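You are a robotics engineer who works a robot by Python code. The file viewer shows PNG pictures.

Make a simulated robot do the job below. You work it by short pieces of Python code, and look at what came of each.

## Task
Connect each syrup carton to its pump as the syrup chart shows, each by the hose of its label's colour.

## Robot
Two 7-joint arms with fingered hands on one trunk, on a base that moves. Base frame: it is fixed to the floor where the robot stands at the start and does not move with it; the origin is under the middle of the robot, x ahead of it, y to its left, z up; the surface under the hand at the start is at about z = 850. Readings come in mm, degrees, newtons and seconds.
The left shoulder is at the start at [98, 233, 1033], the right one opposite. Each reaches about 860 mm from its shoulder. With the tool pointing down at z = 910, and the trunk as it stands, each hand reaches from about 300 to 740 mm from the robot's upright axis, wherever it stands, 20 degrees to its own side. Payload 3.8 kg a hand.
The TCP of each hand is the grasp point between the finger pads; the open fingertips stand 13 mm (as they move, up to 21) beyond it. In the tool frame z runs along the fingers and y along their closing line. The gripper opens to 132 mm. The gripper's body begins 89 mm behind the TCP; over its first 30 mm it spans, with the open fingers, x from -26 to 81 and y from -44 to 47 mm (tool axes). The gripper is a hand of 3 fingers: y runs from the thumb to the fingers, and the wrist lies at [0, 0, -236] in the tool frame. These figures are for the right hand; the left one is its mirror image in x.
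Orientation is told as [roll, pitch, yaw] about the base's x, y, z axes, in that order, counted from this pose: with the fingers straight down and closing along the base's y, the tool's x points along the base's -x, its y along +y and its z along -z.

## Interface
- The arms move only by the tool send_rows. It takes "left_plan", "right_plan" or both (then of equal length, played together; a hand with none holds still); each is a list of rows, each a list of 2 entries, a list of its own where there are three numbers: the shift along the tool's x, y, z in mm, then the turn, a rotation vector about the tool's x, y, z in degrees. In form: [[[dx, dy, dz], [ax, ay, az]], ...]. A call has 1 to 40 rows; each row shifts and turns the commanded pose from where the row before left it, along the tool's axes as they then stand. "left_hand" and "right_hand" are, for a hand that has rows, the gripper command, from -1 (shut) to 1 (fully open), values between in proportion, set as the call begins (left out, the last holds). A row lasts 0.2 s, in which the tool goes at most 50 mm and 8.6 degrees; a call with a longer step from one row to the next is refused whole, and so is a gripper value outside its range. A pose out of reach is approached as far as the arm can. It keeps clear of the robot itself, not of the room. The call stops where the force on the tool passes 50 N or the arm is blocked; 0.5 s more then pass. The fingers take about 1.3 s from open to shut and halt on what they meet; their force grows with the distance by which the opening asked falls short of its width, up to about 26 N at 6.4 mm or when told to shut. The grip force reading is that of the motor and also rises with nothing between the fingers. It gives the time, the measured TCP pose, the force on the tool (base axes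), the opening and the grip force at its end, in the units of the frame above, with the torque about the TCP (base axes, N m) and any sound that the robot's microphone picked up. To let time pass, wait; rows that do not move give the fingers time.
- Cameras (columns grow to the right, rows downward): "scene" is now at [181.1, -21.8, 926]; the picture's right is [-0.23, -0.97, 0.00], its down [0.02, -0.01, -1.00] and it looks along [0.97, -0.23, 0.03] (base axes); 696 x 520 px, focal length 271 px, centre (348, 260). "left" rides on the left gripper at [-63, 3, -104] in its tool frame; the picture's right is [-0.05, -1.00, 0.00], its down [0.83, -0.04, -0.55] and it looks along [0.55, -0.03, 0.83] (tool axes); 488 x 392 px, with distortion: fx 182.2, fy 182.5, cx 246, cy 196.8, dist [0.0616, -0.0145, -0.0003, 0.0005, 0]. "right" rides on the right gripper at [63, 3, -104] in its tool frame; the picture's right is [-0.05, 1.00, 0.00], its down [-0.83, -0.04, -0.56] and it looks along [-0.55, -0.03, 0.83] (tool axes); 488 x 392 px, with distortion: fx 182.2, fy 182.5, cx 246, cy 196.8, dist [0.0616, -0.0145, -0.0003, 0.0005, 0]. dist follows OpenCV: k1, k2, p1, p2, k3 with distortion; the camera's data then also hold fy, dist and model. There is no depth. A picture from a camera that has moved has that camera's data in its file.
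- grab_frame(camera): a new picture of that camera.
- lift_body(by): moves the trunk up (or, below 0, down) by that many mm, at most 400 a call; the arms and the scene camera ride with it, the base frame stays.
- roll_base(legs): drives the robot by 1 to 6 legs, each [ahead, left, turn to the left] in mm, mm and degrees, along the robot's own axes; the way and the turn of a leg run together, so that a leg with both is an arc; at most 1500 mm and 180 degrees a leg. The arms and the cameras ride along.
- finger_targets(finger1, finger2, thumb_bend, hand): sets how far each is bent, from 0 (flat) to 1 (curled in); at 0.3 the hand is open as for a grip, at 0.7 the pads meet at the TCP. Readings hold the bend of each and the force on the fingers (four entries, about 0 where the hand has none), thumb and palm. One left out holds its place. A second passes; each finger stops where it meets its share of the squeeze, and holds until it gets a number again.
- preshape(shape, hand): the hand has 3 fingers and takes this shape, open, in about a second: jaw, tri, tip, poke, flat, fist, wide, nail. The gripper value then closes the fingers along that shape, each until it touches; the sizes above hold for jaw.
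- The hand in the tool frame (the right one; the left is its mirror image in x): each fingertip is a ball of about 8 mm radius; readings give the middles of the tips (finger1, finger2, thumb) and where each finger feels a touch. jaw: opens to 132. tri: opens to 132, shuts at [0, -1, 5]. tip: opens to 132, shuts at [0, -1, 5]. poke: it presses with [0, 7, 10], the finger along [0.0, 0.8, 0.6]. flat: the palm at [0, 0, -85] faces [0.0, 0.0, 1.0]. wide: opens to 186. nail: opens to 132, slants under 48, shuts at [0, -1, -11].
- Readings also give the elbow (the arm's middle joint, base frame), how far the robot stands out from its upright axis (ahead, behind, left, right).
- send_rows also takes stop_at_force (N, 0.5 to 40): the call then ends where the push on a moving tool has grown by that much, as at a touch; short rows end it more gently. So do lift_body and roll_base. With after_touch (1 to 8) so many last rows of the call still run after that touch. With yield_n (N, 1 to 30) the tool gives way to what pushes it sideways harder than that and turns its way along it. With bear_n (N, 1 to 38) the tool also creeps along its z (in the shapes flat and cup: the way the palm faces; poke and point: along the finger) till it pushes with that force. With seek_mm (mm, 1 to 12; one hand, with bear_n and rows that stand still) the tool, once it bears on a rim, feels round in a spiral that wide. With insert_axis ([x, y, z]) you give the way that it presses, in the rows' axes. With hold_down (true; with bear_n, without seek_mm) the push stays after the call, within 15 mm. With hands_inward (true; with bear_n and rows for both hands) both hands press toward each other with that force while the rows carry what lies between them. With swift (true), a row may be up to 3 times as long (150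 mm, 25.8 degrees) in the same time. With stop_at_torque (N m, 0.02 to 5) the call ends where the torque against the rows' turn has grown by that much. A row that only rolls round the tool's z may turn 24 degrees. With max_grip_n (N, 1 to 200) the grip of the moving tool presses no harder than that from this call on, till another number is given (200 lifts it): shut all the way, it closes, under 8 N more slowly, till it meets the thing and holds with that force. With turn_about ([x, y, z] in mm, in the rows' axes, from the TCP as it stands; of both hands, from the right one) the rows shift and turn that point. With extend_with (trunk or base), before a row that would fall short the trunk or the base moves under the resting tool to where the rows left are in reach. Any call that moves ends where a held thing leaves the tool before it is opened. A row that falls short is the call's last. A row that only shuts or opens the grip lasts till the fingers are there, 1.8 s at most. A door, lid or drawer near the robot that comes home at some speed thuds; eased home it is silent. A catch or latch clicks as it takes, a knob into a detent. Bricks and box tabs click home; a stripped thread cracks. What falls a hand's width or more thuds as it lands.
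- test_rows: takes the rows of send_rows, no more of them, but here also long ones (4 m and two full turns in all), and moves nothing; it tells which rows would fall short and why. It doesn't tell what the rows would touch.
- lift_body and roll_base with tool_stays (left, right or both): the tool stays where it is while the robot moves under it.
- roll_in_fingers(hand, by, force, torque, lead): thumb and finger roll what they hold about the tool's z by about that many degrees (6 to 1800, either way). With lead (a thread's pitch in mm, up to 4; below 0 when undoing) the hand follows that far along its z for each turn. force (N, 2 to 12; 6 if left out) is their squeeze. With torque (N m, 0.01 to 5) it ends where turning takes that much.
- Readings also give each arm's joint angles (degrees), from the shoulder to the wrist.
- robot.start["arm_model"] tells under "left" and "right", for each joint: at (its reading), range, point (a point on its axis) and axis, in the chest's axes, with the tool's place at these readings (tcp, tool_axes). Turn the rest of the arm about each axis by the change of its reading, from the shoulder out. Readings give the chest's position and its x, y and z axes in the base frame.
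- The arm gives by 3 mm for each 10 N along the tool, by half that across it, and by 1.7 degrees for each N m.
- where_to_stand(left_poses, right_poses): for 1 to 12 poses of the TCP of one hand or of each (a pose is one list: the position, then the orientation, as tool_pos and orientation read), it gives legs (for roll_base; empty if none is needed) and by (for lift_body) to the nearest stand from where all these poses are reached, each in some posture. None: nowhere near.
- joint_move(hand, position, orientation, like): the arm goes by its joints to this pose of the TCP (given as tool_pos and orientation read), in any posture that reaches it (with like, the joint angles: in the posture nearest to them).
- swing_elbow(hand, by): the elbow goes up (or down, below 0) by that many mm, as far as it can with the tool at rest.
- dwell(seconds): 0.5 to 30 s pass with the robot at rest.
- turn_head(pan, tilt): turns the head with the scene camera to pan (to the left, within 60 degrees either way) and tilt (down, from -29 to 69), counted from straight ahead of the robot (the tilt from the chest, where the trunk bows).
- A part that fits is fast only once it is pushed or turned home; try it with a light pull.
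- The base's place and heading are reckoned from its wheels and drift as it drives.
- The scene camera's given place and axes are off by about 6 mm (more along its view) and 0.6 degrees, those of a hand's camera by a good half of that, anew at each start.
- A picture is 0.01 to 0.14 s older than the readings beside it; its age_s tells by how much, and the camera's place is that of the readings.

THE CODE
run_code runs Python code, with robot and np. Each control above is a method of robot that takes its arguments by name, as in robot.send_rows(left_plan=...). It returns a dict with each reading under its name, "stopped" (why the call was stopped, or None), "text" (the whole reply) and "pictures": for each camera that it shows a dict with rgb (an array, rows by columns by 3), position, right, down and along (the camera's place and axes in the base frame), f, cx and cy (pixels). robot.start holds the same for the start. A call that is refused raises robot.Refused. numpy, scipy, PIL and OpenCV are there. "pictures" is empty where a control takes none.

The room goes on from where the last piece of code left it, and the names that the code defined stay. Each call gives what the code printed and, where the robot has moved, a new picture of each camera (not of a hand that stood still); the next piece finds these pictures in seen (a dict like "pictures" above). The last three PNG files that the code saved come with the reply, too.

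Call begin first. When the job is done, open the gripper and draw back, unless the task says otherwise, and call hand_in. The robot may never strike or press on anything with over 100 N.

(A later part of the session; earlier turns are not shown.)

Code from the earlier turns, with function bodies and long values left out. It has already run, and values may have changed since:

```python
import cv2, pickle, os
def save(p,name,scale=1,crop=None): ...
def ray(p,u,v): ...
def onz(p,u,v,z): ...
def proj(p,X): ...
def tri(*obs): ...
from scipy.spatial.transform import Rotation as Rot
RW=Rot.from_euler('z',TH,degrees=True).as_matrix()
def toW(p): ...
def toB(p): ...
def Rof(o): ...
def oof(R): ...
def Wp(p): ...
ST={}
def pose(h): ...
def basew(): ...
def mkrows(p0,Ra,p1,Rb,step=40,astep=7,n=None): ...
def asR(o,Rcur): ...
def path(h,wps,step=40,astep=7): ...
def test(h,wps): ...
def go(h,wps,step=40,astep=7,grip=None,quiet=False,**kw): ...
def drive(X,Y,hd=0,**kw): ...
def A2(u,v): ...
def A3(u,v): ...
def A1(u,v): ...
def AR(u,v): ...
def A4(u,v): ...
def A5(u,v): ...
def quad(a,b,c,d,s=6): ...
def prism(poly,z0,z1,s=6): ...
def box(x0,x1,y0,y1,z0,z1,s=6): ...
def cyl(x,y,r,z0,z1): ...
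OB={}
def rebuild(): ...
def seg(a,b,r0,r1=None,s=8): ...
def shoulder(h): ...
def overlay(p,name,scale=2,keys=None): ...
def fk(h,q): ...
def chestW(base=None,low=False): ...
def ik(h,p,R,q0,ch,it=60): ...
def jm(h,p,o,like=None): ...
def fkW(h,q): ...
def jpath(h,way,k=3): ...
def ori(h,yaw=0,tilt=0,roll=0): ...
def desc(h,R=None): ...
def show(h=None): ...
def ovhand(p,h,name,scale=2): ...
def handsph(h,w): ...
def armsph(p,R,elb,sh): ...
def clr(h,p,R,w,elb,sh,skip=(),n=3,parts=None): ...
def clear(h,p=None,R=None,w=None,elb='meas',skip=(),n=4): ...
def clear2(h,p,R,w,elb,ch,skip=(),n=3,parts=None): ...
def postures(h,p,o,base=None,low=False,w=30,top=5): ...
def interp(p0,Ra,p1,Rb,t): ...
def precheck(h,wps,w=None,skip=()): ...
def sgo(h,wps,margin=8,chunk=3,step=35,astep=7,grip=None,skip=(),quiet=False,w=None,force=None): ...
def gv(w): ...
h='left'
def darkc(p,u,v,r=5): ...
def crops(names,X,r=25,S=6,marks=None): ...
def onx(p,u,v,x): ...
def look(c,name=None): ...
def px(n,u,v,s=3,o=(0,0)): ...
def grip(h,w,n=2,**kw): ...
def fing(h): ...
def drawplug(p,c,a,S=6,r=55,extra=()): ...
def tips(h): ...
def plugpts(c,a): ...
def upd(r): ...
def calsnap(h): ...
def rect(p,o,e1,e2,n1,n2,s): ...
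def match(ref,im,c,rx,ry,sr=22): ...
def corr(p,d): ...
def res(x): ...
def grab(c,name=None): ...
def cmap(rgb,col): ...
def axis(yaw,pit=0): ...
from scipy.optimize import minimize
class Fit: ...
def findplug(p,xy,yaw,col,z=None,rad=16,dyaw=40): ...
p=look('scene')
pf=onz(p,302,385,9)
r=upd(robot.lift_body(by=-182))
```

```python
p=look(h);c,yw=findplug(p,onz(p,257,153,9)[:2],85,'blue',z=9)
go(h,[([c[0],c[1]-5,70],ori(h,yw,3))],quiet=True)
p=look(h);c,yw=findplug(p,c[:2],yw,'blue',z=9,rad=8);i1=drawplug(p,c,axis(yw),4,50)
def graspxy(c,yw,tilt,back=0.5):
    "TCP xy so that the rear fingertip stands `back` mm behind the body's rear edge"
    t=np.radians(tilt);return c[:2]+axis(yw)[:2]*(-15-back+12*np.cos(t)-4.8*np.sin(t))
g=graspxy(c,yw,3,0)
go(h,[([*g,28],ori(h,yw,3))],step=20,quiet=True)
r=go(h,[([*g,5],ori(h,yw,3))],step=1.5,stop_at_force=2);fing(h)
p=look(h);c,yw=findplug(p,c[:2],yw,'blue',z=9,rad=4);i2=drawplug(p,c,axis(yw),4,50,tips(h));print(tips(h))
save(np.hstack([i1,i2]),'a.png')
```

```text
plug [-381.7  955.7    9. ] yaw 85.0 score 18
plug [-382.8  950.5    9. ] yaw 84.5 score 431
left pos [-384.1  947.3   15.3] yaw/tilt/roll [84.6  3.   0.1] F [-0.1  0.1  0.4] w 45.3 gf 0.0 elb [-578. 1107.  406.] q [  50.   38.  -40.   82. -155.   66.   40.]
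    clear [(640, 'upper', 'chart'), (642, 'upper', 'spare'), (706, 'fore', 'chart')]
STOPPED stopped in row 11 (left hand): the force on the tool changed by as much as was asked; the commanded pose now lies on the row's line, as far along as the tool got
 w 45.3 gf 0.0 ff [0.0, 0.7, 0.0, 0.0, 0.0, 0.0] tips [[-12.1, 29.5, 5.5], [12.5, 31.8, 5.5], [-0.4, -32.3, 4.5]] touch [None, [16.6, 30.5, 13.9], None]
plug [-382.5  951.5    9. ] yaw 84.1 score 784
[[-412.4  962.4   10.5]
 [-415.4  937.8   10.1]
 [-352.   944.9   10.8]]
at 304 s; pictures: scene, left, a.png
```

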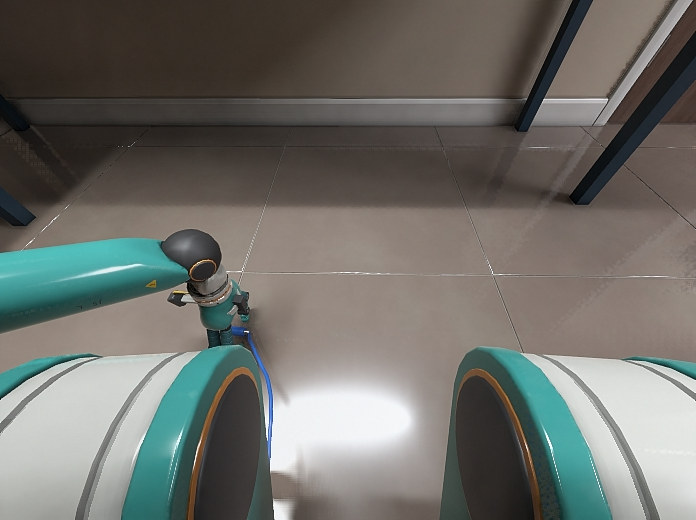

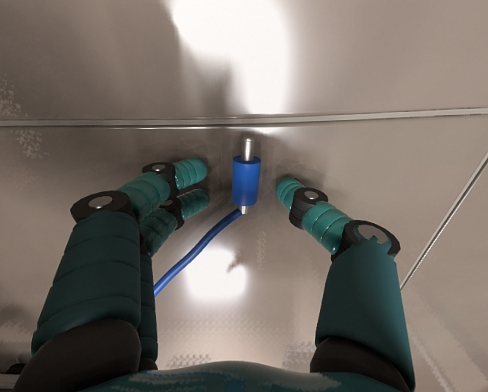

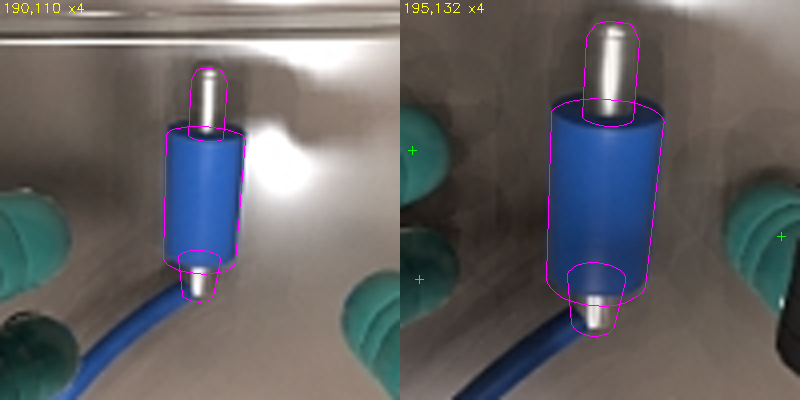

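```python
go(h,[([-383,949.3,15.3],ori(h,84.2,3))],step=2,quiet=True)
grip(h,0,n=8,max_grip_n=5);fing(h)
def hcrop(p,S=4): return cv2.resize(p['rgb'][120:240,190:300],None,fx=S,fy=S,interpolation=cv2.INTER_CUBIC)
i1=hcrop(grab(h))
go(h,[([-383,949,60],None)],step=12,quiet=True);fing(h)
i2=hcrop(grab(h))
go(h,[([-400,960,330],ori(h,45,3))],step=30);fing(h)
i3=hcrop(grab(h));save(np.hstack([i1,i2,i3]),'a.png')
```

```text
w 14.4 gf 4.7 ff [2.4, 2.5, 0.0, 0.0, 4.6, 0.0] tips [[-11.4, 15.1, 4.9], [12.4, 15.9, 6.1], [-0.7, -15.4, 3.4]] touch [[-10.7, 8.8, 6.3], [11.8, 9.6, 5.9], [-0.4, -9.2, 5.3]]
 w 14.3 gf 5.1 ff [2.3, 2.2, 0.0, 0.0, 4.6, 0.0] tips [[-11.4, 15.1, 4.9], [12.4, 15.9, 6.1], [-0.7, -15.4, 3.4]] touch [[-10.7, 9.0, 5.5], [11.0, 8.7, 6.6], [0.5, -8.5, 4.9]]
left pos [-399.7  959.8  329.7] yaw/tilt/roll [45.1  3.1 -0.3] F [ 0.2 -0.2 -0.5] w 13.1 gf 4.9 elb [-527. 1229.  539.] q [  54.   70.  -27.  142. -125.   99.   26.]
    clear [(517, 'fore', 'chart'), (519, 'body', 'chart'), (534, 'fore', 'spare')]
 w 13.1 gf 4.9 ff [2.3, 2.0, 0.0, 0.0, 4.3, 0.0] tips [[-11.4, 15.1, 4.9], [11.8, 14.9, 5.2], [0.6, -15.7, 4.8]] touch [[-11.3, 8.5, 5.8], [11.9, 8.9, 5.4], [0.2, -9.1, 6.1]]
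at 311 s; pictures: scene, left, a.png
```

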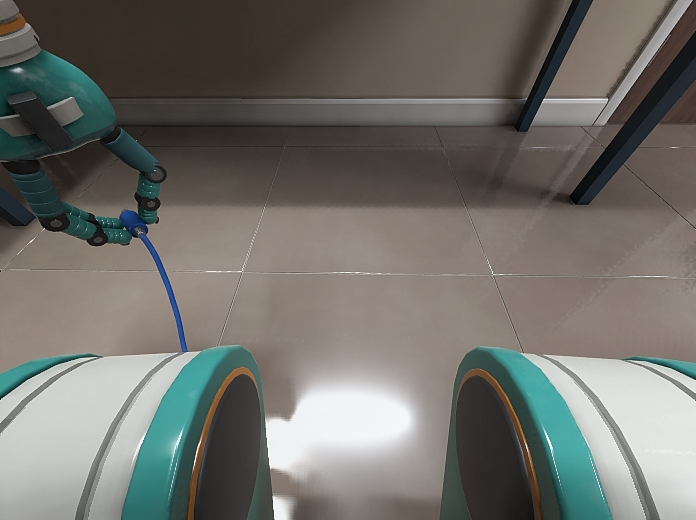

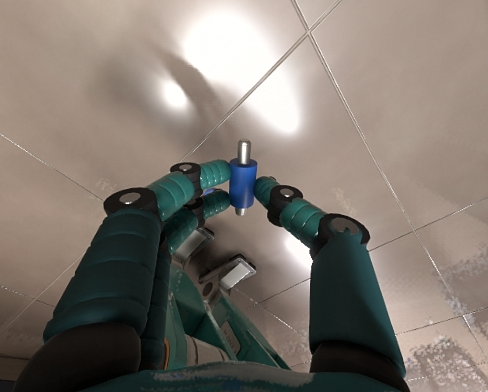

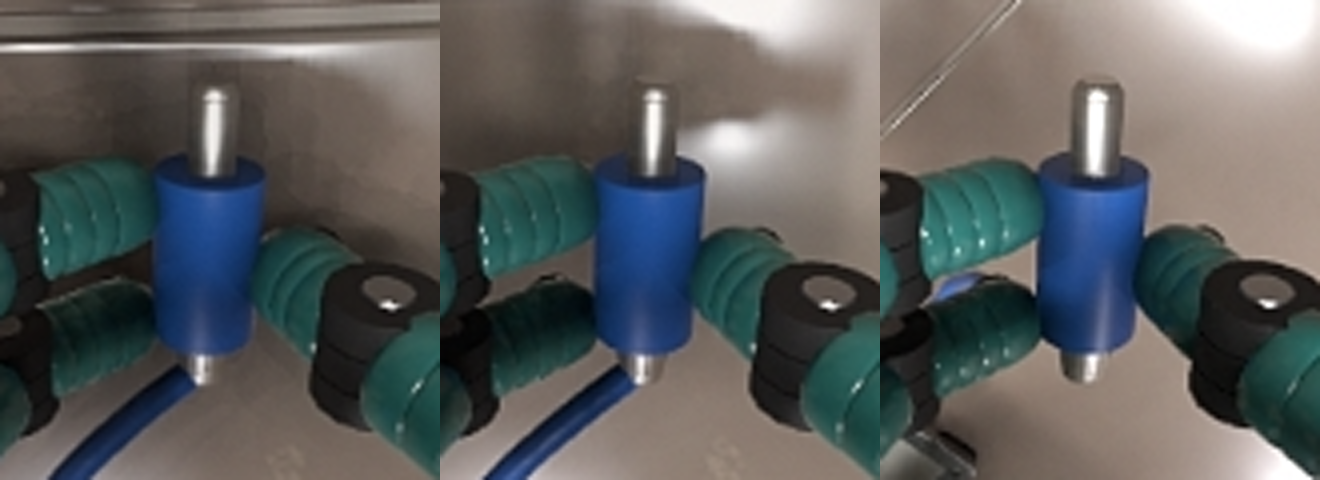

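```python
go(h,[([-340,1000,400],ori(h,20,5))],quiet=True)
r=upd(robot.lift_body(by=400));print(r['stopped'])
r=upd(robot.lift_body(by=81));print(r['stopped']);fing(h)
r=upd(robot.send_rows(left_plan=(L:=path('left',[([-300,950,1100],ori('left',0,15)),([-330,800,1430],ori('left',0,45))])),right_plan=mkrows(*pose('right'),np.array([-420,400,1290.]),ori('right',0,50),n=len(L))))
show();fing(h)
upd(robot.turn_head(pan=10,tilt=0))
```

```text
None
None
 w 14.8 gf 4.9 ff [2.1, 2.5, 0.1, 0.0, 4.6, 0.0] tips [[-11.4, 15.1, 4.9], [11.8, 14.9, 5.2], [0.1, -16.0, 3.5]] touch [[-11.5, 8.6, 6.2], [12.3, 8.9, 4.7], [-0.1, -8.2, 4.8]]
left pos [-333.9  795.7 1431.8] yaw/tilt/roll [ 0.2 45.5  0.4] F [ 0.5 -0.4 -0.8] w 14.8 gf 5.0 elb [-569. 1043. 1445.] q [138.  52. -68.  85. -90. 102. -27.]
    clear [(571, 'fing', 'spare'), (606, 'fing', 'chart'), (667, 'body', 'spare')]
right pos [-423.   398.  1292.3] yaw/tilt/roll [-0.  50.2  0.1] F [ 0.4 -0.1  0.1] w 19.5 gf 0.0 elb [-765.  180. 1315.] q [ 36. 111.  22. 128. -81.  81. -37.]
    clear [(573, 'fing', 'spare'), (586, 'fing', 'stand'), (673, 'body', 'spare')]
 w 14.8 gf 5.0 ff [1.9, 2.5, 0.0, 0.0, 4.4, 0.0] tips [[-11.4, 15.1, 4.9], [11.8, 14.9, 5.2], [0.1, -16.0, 3.5]] touch [[-12.0, 8.9, 5.0], [11.0, 8.8, 5.3], [-0.2, -9.3, 6.3]]
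at 327 s; pictures: scene, right, left
```

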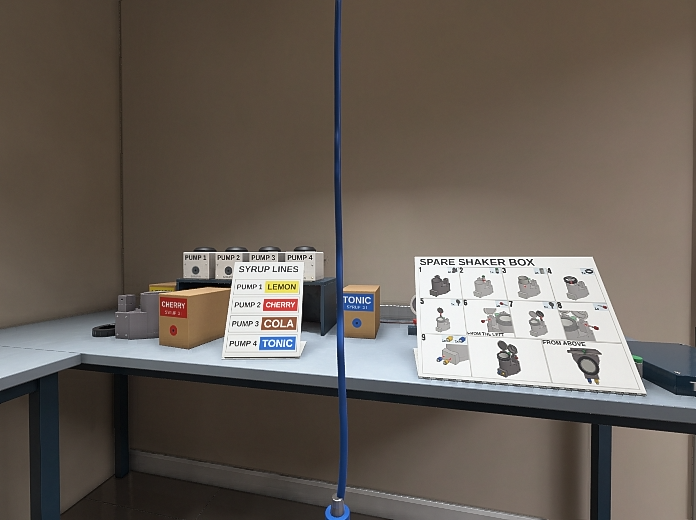

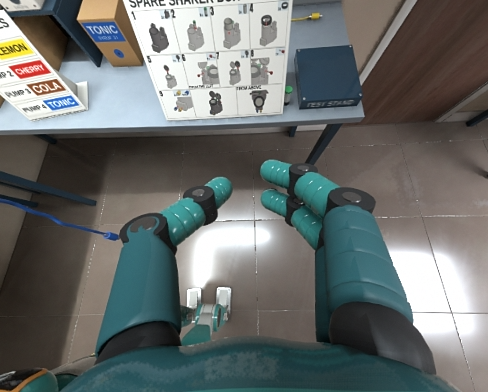

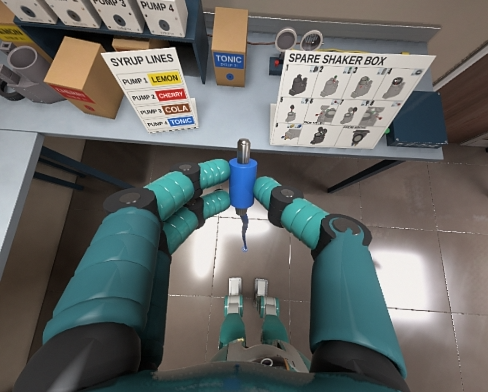

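```python
go(h,[([-340,790,1485],ori(h,0,52))],quiet=True)
drive(-320,760,0)
show(h)
go(h,[([150,790,1440],ori(h,0,48))],step=15,quiet=True)
upd(robot.turn_head(pan=10,tilt=25))
go(h,[([150,790,1385],ori(h,0,42)),([170,850,1280],ori(h,0,30)),([170,872,1100],ori(h,0,20))],step=22);fing(h)
```

```text
base [-315.1  761.2    0. ] None
left pos [ 144.   835.9 1485. ] yaw/tilt/roll [-0.2 51.6  0.1] F [-0.   1.5 -0.7] w 13.7 gf 5.0 elb [-102. 1072. 1460.] q [143.  51. -67.  80. -93. 102. -30.]
    clear [(362, 'upper', 'chart'), (374, 'fing', 'spare'), (390, 'fore', 'chart')]
left pos [ 170.   870.3 1099.1] yaw/tilt/roll [ 0.2 20.   0.2] F [-0.3  0.  -0.5] w 12.9 gf 4.9 elb [ -22. 1146. 1301.] q [106.  56. -74. 107. -91.  86. -16.]
    clear [(94, 'fing', 'chart'), (117, 'fing', 'spare'), (122, 'fing', 'tonic')]
 w 12.9 gf 4.9 ff [1.9, 2.4, 0.1, 0.1, 4.2, 0.1] tips [[-11.4, 15.1, 4.9], [11.8, 14.9, 5.2], [0.7, -15.9, 4.6]] touch [[-12.1, 7.8, 6.3], [10.5, 8.1, 6.2], [0.4, -8.7, 5.6]]
at 350 s; pictures: scene, right, left
```

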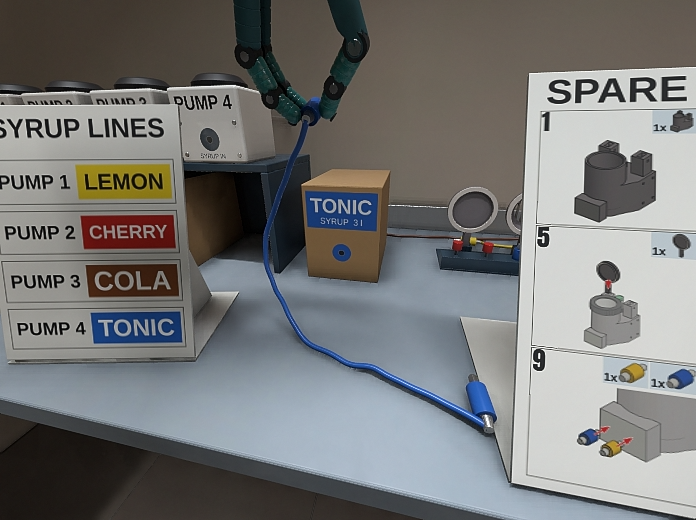

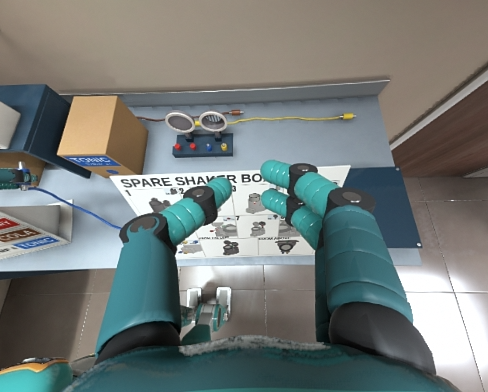

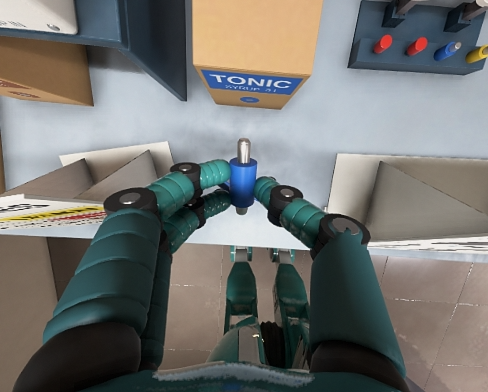

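```python
def inhand(h,views,col,c0=None,a0=None):
    "views: list of (picture, tcp, R); returns body centre and axis in the tool frame"
    sx=-1 if h=='left' else 1
    c0=np.array([sx*3.,0,6]) if c0 is None else c0; a0=np.array([sx*1.,0,0.05]) if a0 is None else a0
    Fs=[(Fit(p,t+R@c0,col,r=50),t,R) for p,t,R in views]
    def ca(x): return c0+x[:3],Rot.from_rotvec(np.radians([0,x[3],x[4]])).apply(a0/np.linalg.norm(a0))
    f=lambda x:-sum(F.score(t+R@ca(x)[0],R@ca(x)[1]) for F,t,R in Fs)
    x=np.zeros(5)
    for _ in range(2): x=minimize(f,x,method='Nelder-Mead',options=dict(initial_simplex=np.vstack([x,x+np.diag([2,2,2,6,6])]),xatol=.1,fatol=.3,maxfev=250)).x
    return ca(x)
def both(h):
    upd(robot.dwell(seconds=0.5));s=grab('scene');l=grab(h);return [(s,*pose(h)),(l,*pose(h))]
def discfit(p,X,n=(-1,0,0),dark=False,r=15):
    "centre of the port's disc on the face plane through X; returns 3D point and pixel"
    n=np.array(n,float);e1=np.cross(n,[0,0,1.]);e1=-e1/np.linalg.norm(e1);e2=np.array([0,0,-1.]);s=.4;N=150
    o=np.array(X,float)-N/2*s*(e1+e2);im=rect(p,o,e1,e2,N,N,s).astype(np.float32)
    k=int(r/s)+9;yy,xx=np.mgrid[-k:k+1,-k:k+1];d=np.hypot(xx,yy)*s
    K=(((d>r-3)&(d<=r))*1./((d>r-3)&(d<=r)).sum()-((d>r)&(d<r+3))*1./((d>r)&(d<r+3)).sum()).astype(np.float32)
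    m=np.linalg.norm(cv2.filter2D(im,-1,K),axis=2);m[:35]=0;m[-35:]=0;m[:,:35]=0;m[:,-35:]=0
    y,x=np.unravel_index(m.argmax(),m.shape);sub=lambda a,b,c:(a-c)/(2*(a-2*b+c))
    x2,y2=x+sub(*m[y,x-1:x+2]),y+sub(*m[y-1:y+2,x]);Y=o+s*(x2*e1+y2*e2)
    im=im.astype(np.uint8);cv2.circle(im,(int(x2*16),int(y2*16)),int(r/s*16),(0,255,0),1,cv2.LINE_AA,4)
    return Y,proj(p,Y)[0],im
go(h,[([150,870,990],ori(h,-55,3))],quiet=True);V1=both(h)
go(h,[([175,890,930],ori(h,-10,32))],quiet=True);V2=both(h);fing(h)
X0=np.array([270.4,871,900.5]);D=[discfit(p,X0) for p,_,_ in V2]+[discfit(V1[0][0],X0)]
print([d[0] for d in D],tri((V2[0][0],*D[0][1]),(V2[1][0],*D[1][1])))
ch_,ah_=inhand(h,V1,'blue');print(ch_,ah_.round(3).tolist())
save(np.vstack([np.hstack([drawplug(p,t+R@ch_,R@ah_,5,45) for p,t,R in V1+V2[:1]]),cv2.resize(np.hstack([d[2] for d in D]),(1350,450))[90:360]]),'a.png')
```

```text
w 12.8 gf 4.6 ff [1.8, 2.4, 0.1, 0.0, 4.0, 0.0] tips [[-11.4, 15.1, 4.9], [11.8, 14.9, 5.2], [0.7, -15.9, 4.6]] touch [[-12.0, 9.0, 6.1], [11.1, 8.0, 6.3], [0.5, -9.0, 6.4]]
[array([270.4, 866.9, 901.2]), array([270.4, 867.5, 903.9]), array([270.4, 866.8, 901.2])] (array([272.6, 867.1, 900.4]), [0.3, 0.3])
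[ 1.4 -0.5  8.6] [-0.924, 0.022, 0.382]
at 355 s; pictures: scene, left, a.png
```

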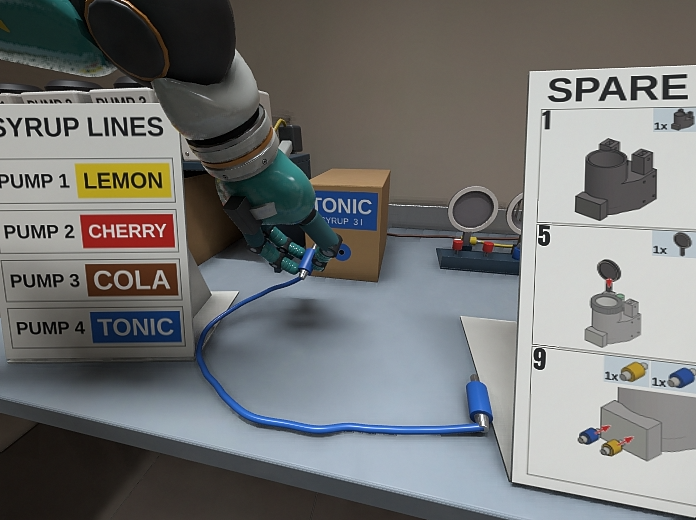

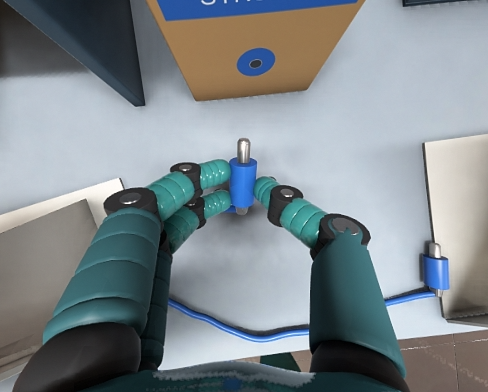

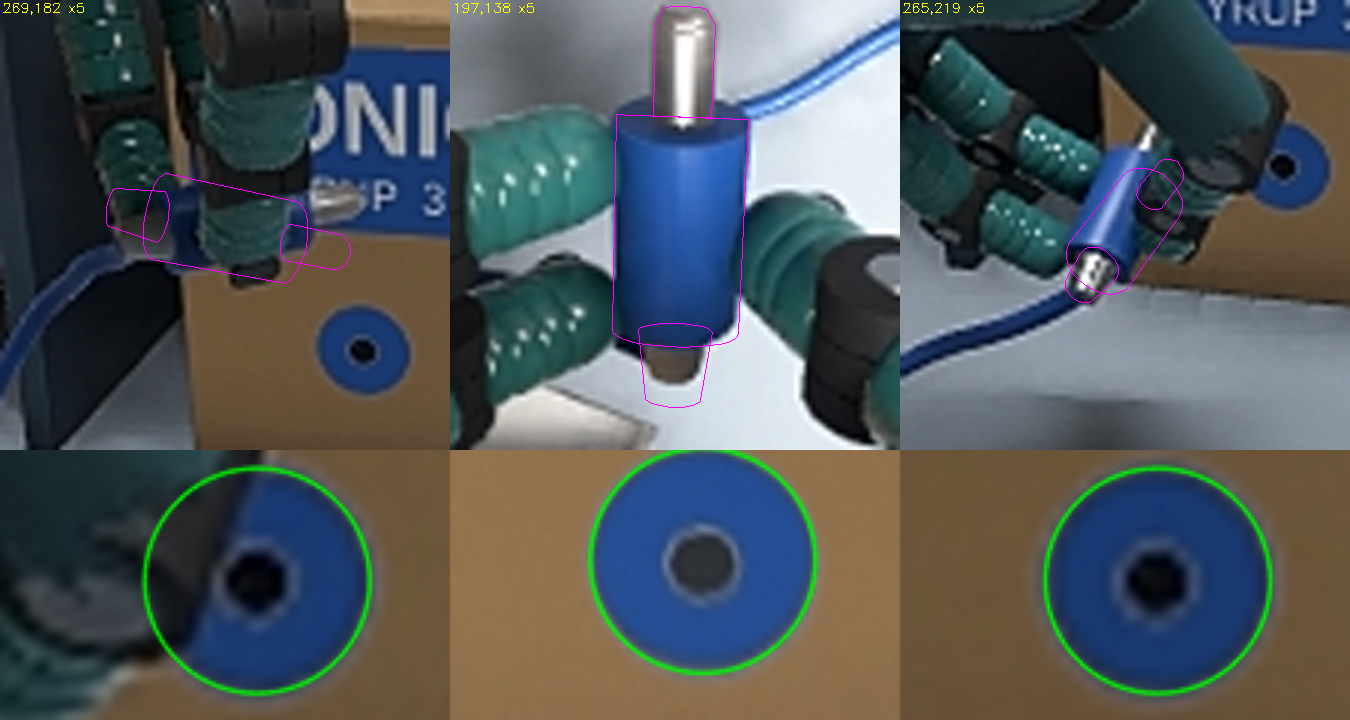

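```python
def intool(v):
    p,t,R=v;q=dict(p);q['position']=R.T@(p['position']-t)
    for k in('right','down','along'): q[k]=R.T@p[k]
    return q
def pk(p,u,v,o,s): return (p,(u+.5)/s-.5+o[0],(v+.5)/s-.5+o[1])
T=[intool(v) for v in V1+V2[:1]]
tip,e1=tri(pk(T[0],362,202,(269,182),5),pk(T[1],685-450,18,(197,138),5))
fer,e2=tri(pk(T[0],122,252,(269,182),5),pk(T[1],673-450,372,(197,138),5),pk(T[2],1087-900,286,(265,219),5))
print(tip,e1,fer,e2,np.linalg.norm(tip-fer));ah_=(tip-fer)/np.linalg.norm(tip-fer);ch_=tip-29*ah_;print(ch_,ah_.round(3).tolist())
save(np.hstack([drawplug(p,t+R@ch_,R@ah_,5,45) for p,t,R in V1+V2[:1]]),'a.png')
```

```text
[-29.   -0.5   7.9] [1.3, 1.3] [23.1 -0.5  6.1] [3.0, 1.7, 3.0] 52.150460480572214
[ 0.  -0.5  6.9] [-0.999, 0.001, 0.035]
at 355 s; pictures: a.png
```

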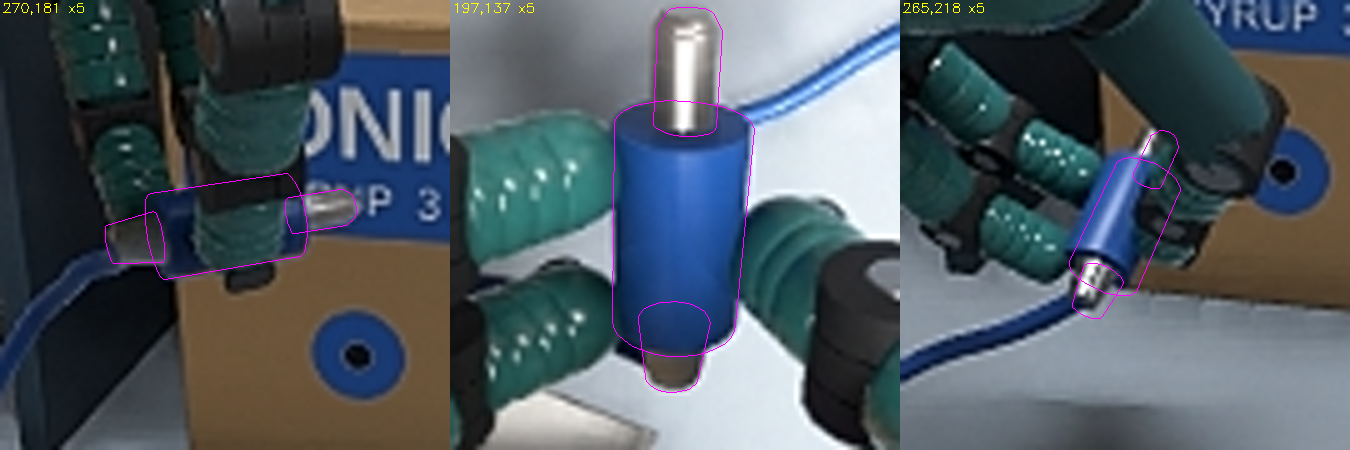

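```python
TIP=np.array([-29.3,-0.5,7.0]);PORT=np.array([272.,867.2,900.8]);OB['tonic']=box(272,451,808,927,851,1002);rebuild()
def tcpfor(tipW,R,tip=None): return np.array(tipW,float)-R@(TIP if tip is None else tip)
def tipnow(h): p,R=pose(h);return p+R@TIP
Ri=ori(h,0,6)
go(h,[(tcpfor(PORT+[-30,0,0],Ri),Ri)],quiet=True,step=25)
go(h,[(tcpfor(PORT+[-6,0,0],Ri),Ri)],quiet=True,step=10)
V=both(h);print('tip',tipnow(h))
i1=drawplug(V[0][0],tipnow(h)-29*axis(0,6),axis(0,6),6,35)
grip(h,0,n=1,max_grip_n=12)
r=go(h,[(tcpfor(PORT+[8,0,0],Ri),Ri)],step=1.5,stop_at_force=3);print('tip',tipnow(h),ST['left_moment']);fing(h)
V=both(h);i2=drawplug(V[0][0],tipnow(h)-29*axis(0,6),axis(0,6),6,35)
save(np.hstack([i1,i2,cv2.resize(hcrop(V[1][0]),(385,420))]),'a.png')
```

```text
tip [267.5 868.5 899.7]
left pos [239.9 867.8 904. ] yaw/tilt/roll [0.1 5.7 0. ] F [-0.4  0.5 -0.2] w 13.1 gf 12.0 elb [  22. 1087. 1179.] q [ 87.  39. -77.  75. -96.  80. -35.]
    clear [(9, 'cam', 'tonic'), (12, 'fing', 'tonic'), (19, 'body', 'tonic')]
STOPPED stopped in row 5 (left hand): the force on the tool changed by as much as was asked; the commanded pose now lies on the row's line, as far along as the tool got
tip [269.8 867.4 899.9] [0.0, 0.01, 0.03]
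 w 13.1 gf 12.0 ff [5.6, 5.8, 0.0, 0.1, 11.2, 0.0] tips [[-12.5, 14.1, 5.4], [12.3, 14.0, 5.0], [-0.4, -15.0, 4.0]] touch [[-11.7, 8.4, 6.9], [11.9, 9.0, 6.3], [0.0, -8.8, 5.9]]
at 361 s; pictures: scene, left, a.png
```

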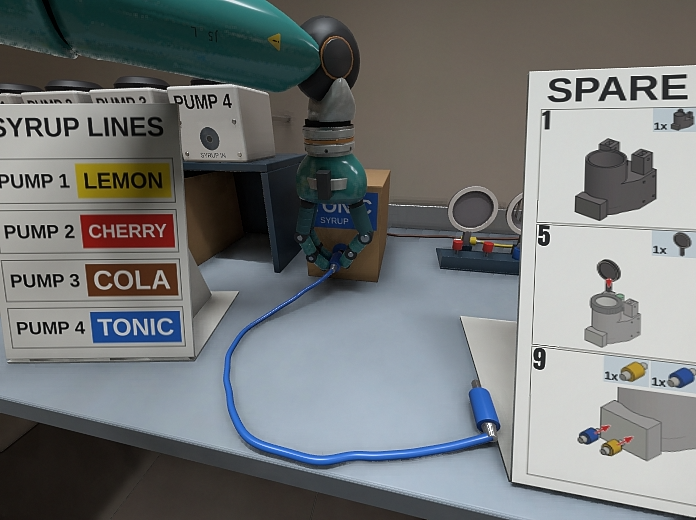

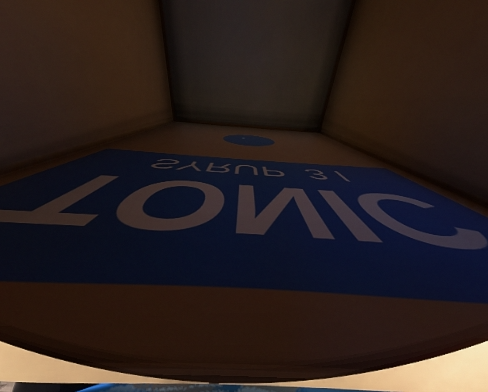

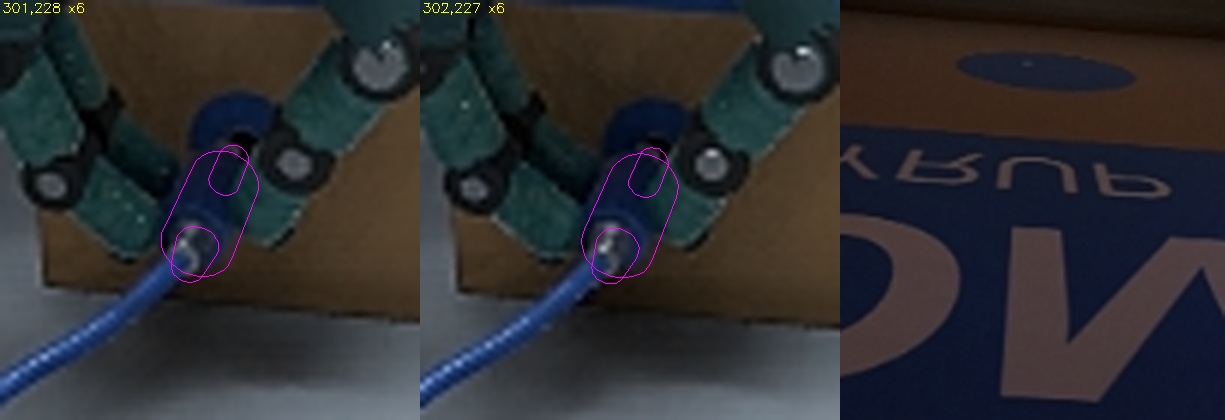

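```python
def seek(h,n=10,mm=3,d=(1,0,0),rows=5,**kw):
    p,R=pose(h)
    r=upd(robot.send_rows(**{h+'_plan':[[[0,0,0],[0,0,0]]]*rows},bear_n=n,seek_mm=mm,insert_axis=(R.T@np.array(d,float)).tolist(),**kw))
    print([l for l in r['text'].split('\n') if ':' not in l[:24] or 'sound' in l or 'heard' in l or 'seek' in l]);return r
p,R=pose(h)
go(h,[(p+[-1,-1.2,1.0],Ri)],quiet=True,step=2)
r=seek(h,10,3);show(h);fing(h);print('tip',tipnow(h),[k for k in r if not k.startswith(('left','right'))])
V=both(h);save(drawplug(V[0][0],tipnow(h)-29*axis(0,6),axis(0,6),8,35),'a.png')
```

```text
["left joints allow a turn about the tool's z of: [130.0, -210.0]", 'the left tool went since the first touch: [2.0, -5.3, 2.5]', 'trunk travel left (down, up): [-481.0, 0.0]', 'stopped in row 5 (left hand): it sank and bears again, or is held from two sides; the commanded pose is now the measured one']
left pos [250.  866.6 906.9] yaw/tilt/roll [-1.2  2.8  0. ] F [-3.5 -1.2  0.1] w 14.0 gf 12.3 elb [  26. 1073. 1176.] q [ 88.  36. -76.  67. -93.  82. -42.]
    clear [(0, 'fing', 'tonic'), (6, 'body', 'tonic'), (9, 'cam', 'tonic')]
STOPPED stopped in row 5 (left hand): it sank and bears again, or is held from two sides; the commanded pose is now the measured one
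 w 14.0 gf 12.3 ff [5.2, 5.7, 0.0, 0.0, 11.6, 0.1] tips [[-12.5, 14.1, 5.4], [12.3, 14.0, 5.0], [-0.4, -15.0, 4.0]] touch [[-11.3, 7.8, 4.5], [11.9, 8.6, 6.0], [0.7, -9.7, 5.2]]
tip [279.6 865.4 901.3] ['stopped', 'text', 'time_s', 'the left tool went since the first touch', 'trunk travel left (down, up)', 'robot x, y, heading', 'stands out', 'chest position', 'chest axes', 'head pan, tilt', 'stopped in row 5 (left hand)', 'pictures']
at 374 s; pictures: scene, left, a.png
```

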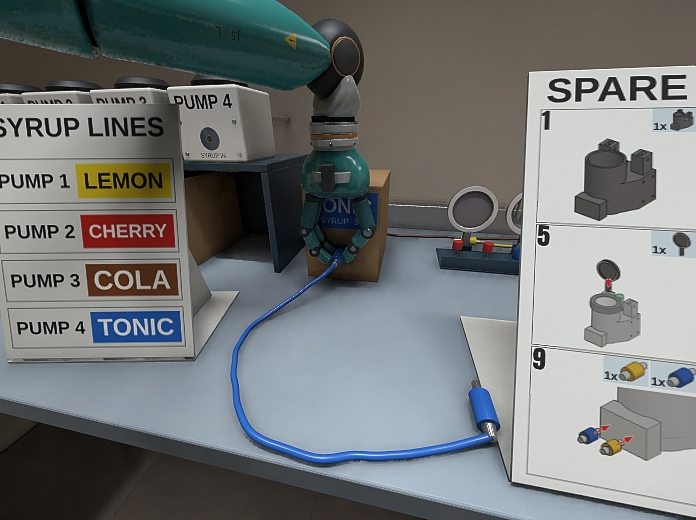

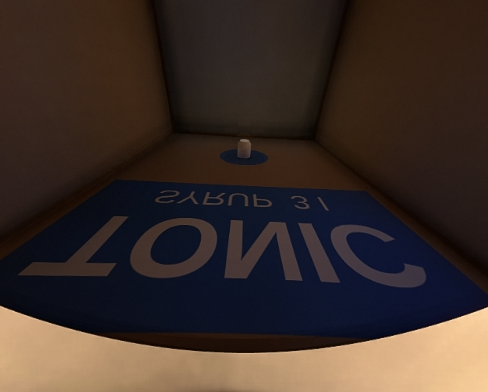

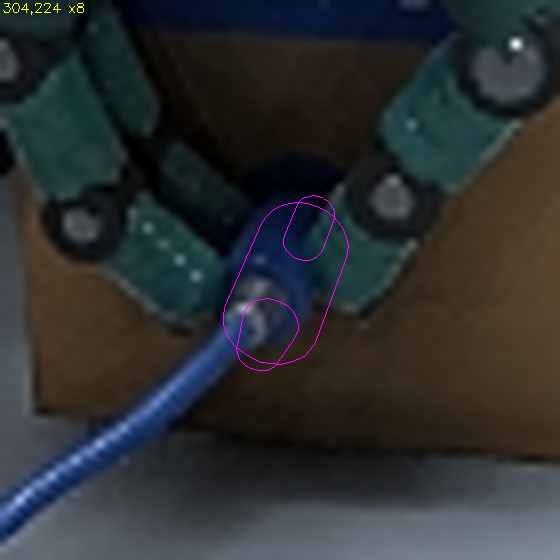

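```python
def sounds(r):
    print([l for l in r['text'].split('\n') if not l.startswith(('left_','right_','time_s','trunk','robot x','stands','chest','head','left joints','right joints'))])
p,R=pose(h)
go(h,[(p+[-1,0,0],None)],quiet=True,step=2)
sounds(grip(h,34,n=3))
R2=ori(h,0,22);pc=np.array([250.6,866.6,900.8])
go(h,[(pc+[-12,0,6],ori(h,0,10)),(pc+[-8,0,0]-R2@[0,0,5.5],R2)],quiet=True,step=6,astep=5)
V=both(h);i1=hcrop(V[1][0],5)
grip(h,0,n=6,max_grip_n=7);fing(h);grip(h,0,n=2,max_grip_n=20);show(h);fing(h)
p,R=pose(h)
r=go(h,[(p+[12,0,0],None)],step=1,stop_at_force=12);sounds(r);fing(h)
V=both(h);save(np.hstack([i1,hcrop(V[1][0],5)]),'a.png')
```

```text
[]
 w 11.7 gf 5.0 ff [1.6, 2.0, 0.0, 0.0, 4.9, 0.0] tips [[-11.8, 14.5, 5.6], [11.9, 13.2, 5.7], [0.5, -14.2, 4.1]] touch [[-9.7, 8.5, 7.8], [7.0, 9.3, 6.3], [0.1, -8.6, 5.2]]
left pos [241.3 866.  905.5] yaw/tilt/roll [-0.  22.  -0.1] F [-1.  -1.   0.1] w 11.6 gf 14.1 elb [   8. 1124. 1182.] q [  86.   45.  -80.   94. -114.   72.  -18.]
    clear [(10, 'fing', 'tonic'), (23, 'cam', 'tonic'), (47, 'body', 'tonic')]
 w 11.6 gf 14.1 ff [4.0, 4.4, 0.0, 0.0, 10.0, 0.0] tips [[-12.0, 14.1, 4.0], [11.5, 13.1, 5.0], [-0.1, -12.7, 4.4]] touch [[-9.9, 8.9, 7.1], [7.5, 8.0, 5.1], [-0.9, -7.1, 5.1]]
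left pos [242.  864.5 905. ] yaw/tilt/roll [ 0.1 21.8  0. ] F [-4.5 -0.5  1. ] w 11.7 gf 20.0 elb [   8. 1122. 1181.] q [  86.   44.  -80.   93. -113.   72.  -19.]
    clear [(9, 'fing', 'tonic'), (22, 'cam', 'tonic'), (46, 'body', 'tonic')]
STOPPED stopped in row 8 (left hand): the force on the tool changed by as much as was asked; the commanded pose now lies on the row's line, as far along as the tool got
["stopped in row 8 (left hand): the force on the tool changed by as much as was asked; the commanded pose now lies on the row's line, as far along as the tool got"]
 w 11.7 gf 20.0 ff [8.8, 9.3, 0.1, 0.0, 17.1, 0.1] tips [[-12.0, 14.1, 4.0], [11.5, 13.1, 5.0], [0.4, -13.4, 3.5]] touch [[-10.6, 8.7, 7.4], [8.4, 8.0, 5.0], [0.3, -6.6, 4.7]]
at 383 s; pictures: scene, left, a.png
```

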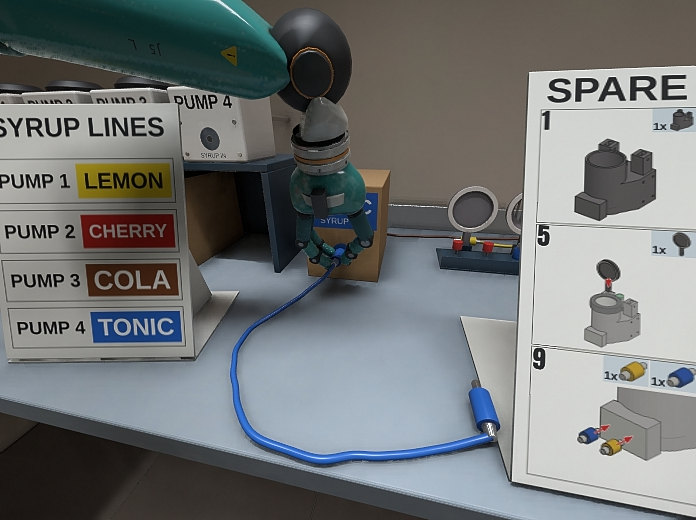

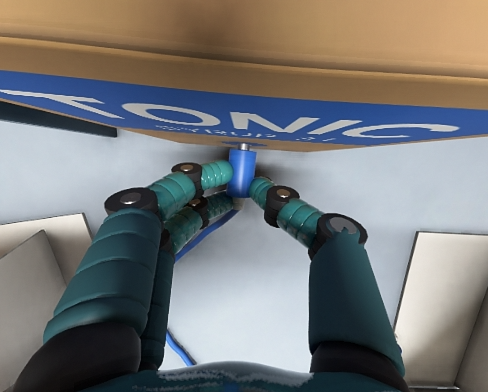

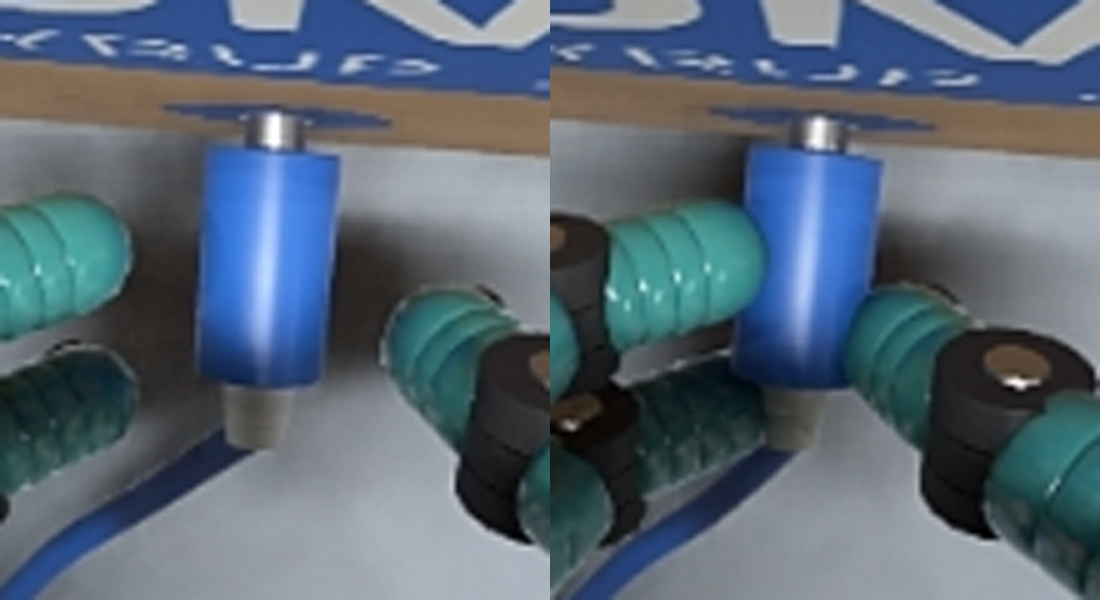

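```python
def bear(h,n,d=(1,0,0),rows=10,**kw):
    p,R=pose(h)
    r=upd(robot.send_rows(**{h+'_plan':[[[0,0,0],[0,0,0]]]*rows},bear_n=n,insert_axis=(R.T@np.array(d,float)).tolist(),**kw));sounds(r);return r
r=bear(h,19,rows=12);show(h);fing(h)
V=both(h);save(hcrop(V[1][0],5),'a.png')
```

```text
['heard: snap']
left pos [248.1 865.8 905.5] yaw/tilt/roll [ 0.  21.5  0.1] F [-19.6  -0.4   4.4] w 12.2 gf 20.0 elb [  12. 1116. 1178.] q [  86.   44.  -80.   91. -113.   72.  -20.]
    clear [(3, 'fing', 'tonic'), (22, 'cam', 'tonic'), (39, 'body', 'tonic')]
 w 12.2 gf 20.0 ff [10.0, 15.7, 0.0, 0.0, 20.0, 0.1] tips [[-12.0, 14.1, 4.0], [11.5, 13.1, 5.0], [0.4, -13.4, 3.5]] touch [[-10.2, 9.2, 5.2], [8.0, 8.8, 4.7], [0.4, -7.3, 4.7]]
at 386 s; pictures: scene, left, a.png
```

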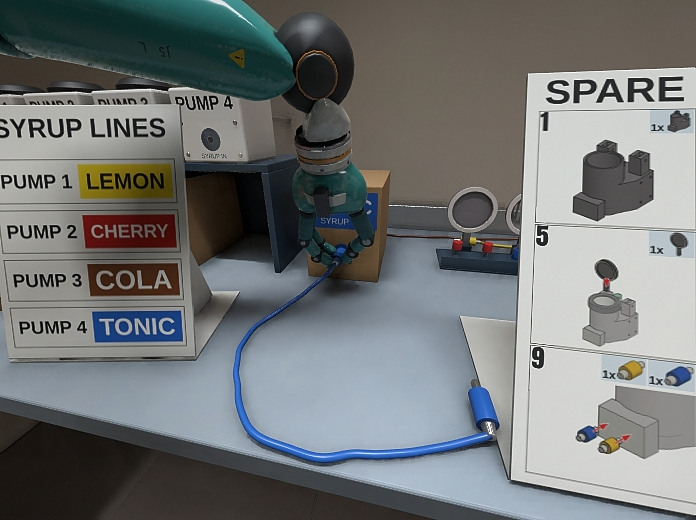

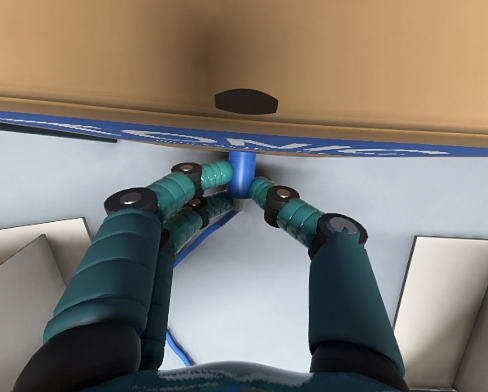

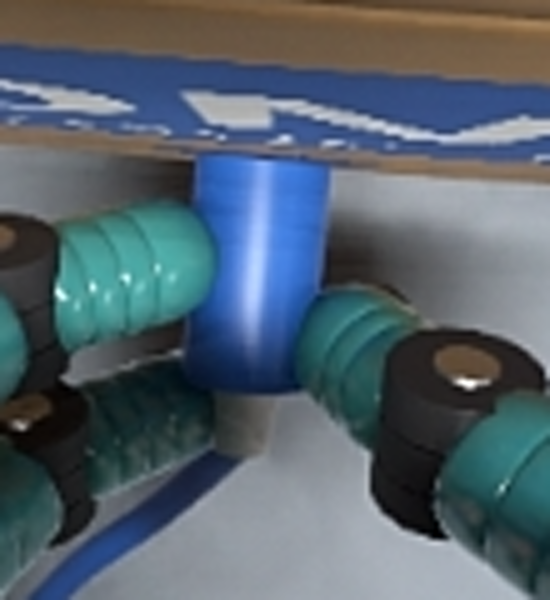

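```python
def tug(h,d=(1,0,0),f=4):
    d=np.array(d,float);p,R=pose(h);F0=np.array(ST[h+'_wrist_force'])@RW@d
    for i in range(8):
        upd(robot.send_rows(**{h+'_plan':[[(R.T@(-d*.9)).tolist(),[0,0,0]]]+[[[0,0,0],[0,0,0]]]*2}))
        F=np.array(ST[h+'_wrist_force'])@RW@d
        if F>f-1.5: break
    print('tug: force along axis %.1f -> %.1f, moved %.1f mm, steps %d'%(F0,F,(pose(h)[0]-p)@d,i+1))
tug(h)
sounds(grip(h,36,n=3))
p,R=pose(h)
assert sgo(h,[(p+[-25,0,45],None)],quiet=True,margin=0)
i1=hcrop(look(h),4)
assert sgo(h,[([130,800,980],ori(h,0,15,-12)),([105,735,935],ori(h,0,5,-20))],grip=gv(40))
p=look(h,'g1');c,yw=findplug(p,(100,706),0,'blue');save(np.hstack([i1,drawplug(p,c,axis(yw),4,60)]),'a.png')
```

```text
tug: force along axis -19.5 -> -4.1, moved -2.4 mm, steps 8
[]
ABORT predicted [((4, 'fing', 'spare'), [83.0, 41.0, -70.0, 107.0, -99.0, 69.0, -6.0])] 0
left pos [132.8 799.6 980.1] yaw/tilt/roll [ -0.2  15.  -12. ] F [-0.8 -0.1 -0.1] w 40.7 gf 0.0 elb [   5. 1138. 1207.] q [  88.   49.  -71.  113. -102.   76.   -4.]
    clear [(51, 'fing', 'spare'), (82, 'body', 'spare'), (109, 'cam', 'spare')]
Traceback (most recent call last):
  File "code60", line 14, in <module>
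    assert sgo(h,[([130,800,980],ori(h,0,15,-12)),([105,735,935],ori(h,0,5,-20))],grip=gv(40))
           ~~~^^^^^^^^^^^^^^^^^^^^^^^^^^^^^^^^^^^^^^^^^^^^^^^^^^^^^^^^^^^^^^^^^^^^^^^^^^^^^^^^
AssertionError
at 397 s; pictures: scene, left
```

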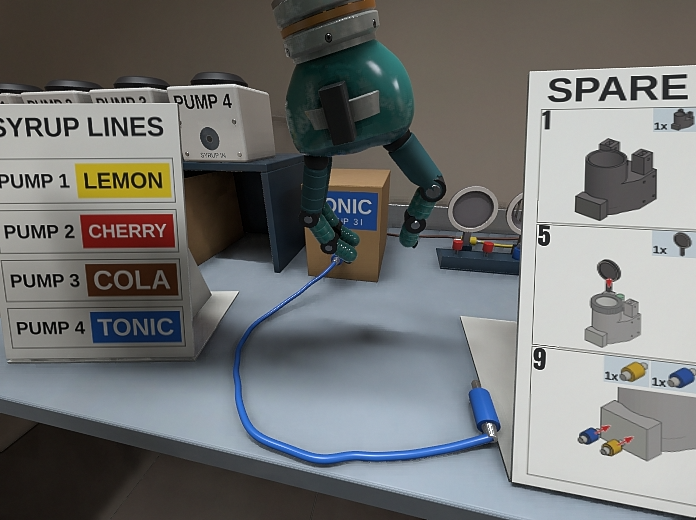

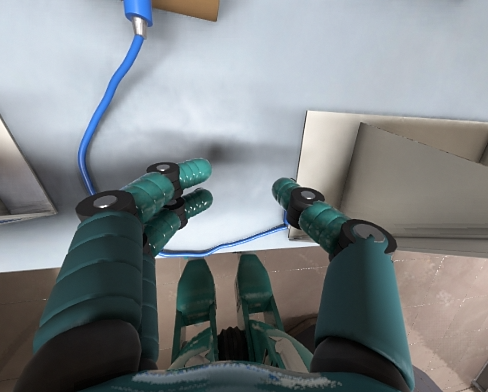

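```python
s=look('scene','g0');c,yw=findplug(s,onz(s,483,408,860)[:2],0,'blue');i1=drawplug(s,c,axis(yw),4,50)
l=grab(h)
print('chart edge',onz(l,306,111,854),onz(l,289,239,854),onz(s,461,317,854),onz(s,511,484,854),'top',onx(s,530,71,150))
for yaw in(0,30,50,70,90):
  for tilt,roll in[(0,-15),(0,-25),(-15,-15),(-15,0),(-25,-10),(-15,-25)]:
    print(yaw,tilt,roll,clr(h,np.array([c[0],c[1],872]),ori(h,yaw,tilt,roll),34,None,None,n=1),end=' | ')
  print()
save(i1,'a.png')
```

```text
plug [ 58.4 699.  860. ] yaw -0.5 score 533
chart edge [198.3 693.3 854. ] [  8.7 689.4 854. ] [195.5 691.5 854. ] [  6.6 691.9 854. ] top [ 150.   693.9 1114.3]
0 0 -15 [(-9, 'fing', 'spare')] | 0 0 -25 [(-9, 'fing', 'spare')] | 0 -15 -15 [(-14, 'body', 'spare')] | 0 -15 0 [(-28, 'body', 'spare')] | 0 -25 -10 [(0, 'body', 'spare')] | 0 -15 -25 [(1, 'fing', 'spare')] | 
30 0 -15 [(-11, 'fing', 'spare')] | 30 0 -25 [(-10, 'fing', 'spare')] | 30 -15 -15 [(-4, 'body', 'spare')] | 30 -15 0 [(-18, 'body', 'spare')] | 30 -25 -10 [(5, 'body', 'spare')] | 30 -15 -25 [(2, 'fing', 'spare')] | 
50 0 -15 [(-9, 'fing', 'spare')] | 50 0 -25 [(-10, 'fing', 'spare')] | 50 -15 -15 [(-2, 'fing', 'spare')] | 50 -15 0 [(-12, 'body', 'spare')] | 50 -25 -10 [(2, 'fing', 'spare')] | 50 -15 -25 [(-5, 'fing', 'spare')] | 
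70 0 -15 [(-9, 'fing', 'spare')] | 70 0 -25 [(-9, 'fing', 'spare')] | 70 -15 -15 [(-5, 'fing', 'spare')] | 70 -15 0 [(-6, 'fing', 'spare')] | 70 -25 -10 [(-6, 'fing', 'spare')] | 70 -15 -25 [(-7, 'fing', 'spare')] | 
90 0 -15 [(-11, 'fing', 'spare')] | 90 0 -25 [(-10, 'fing', 'spare')] | 90 -15 -15 [(-6, 'fing', 'spare')] | 90 -15 0 [(-7, 'fing', 'spare')] | 90 -25 -10 [(-6, 'fing', 'spare')] | 90 -15 -25 [(-6, 'fing', 'spare')] |
at 398 s; pictures: scene, a.png
```

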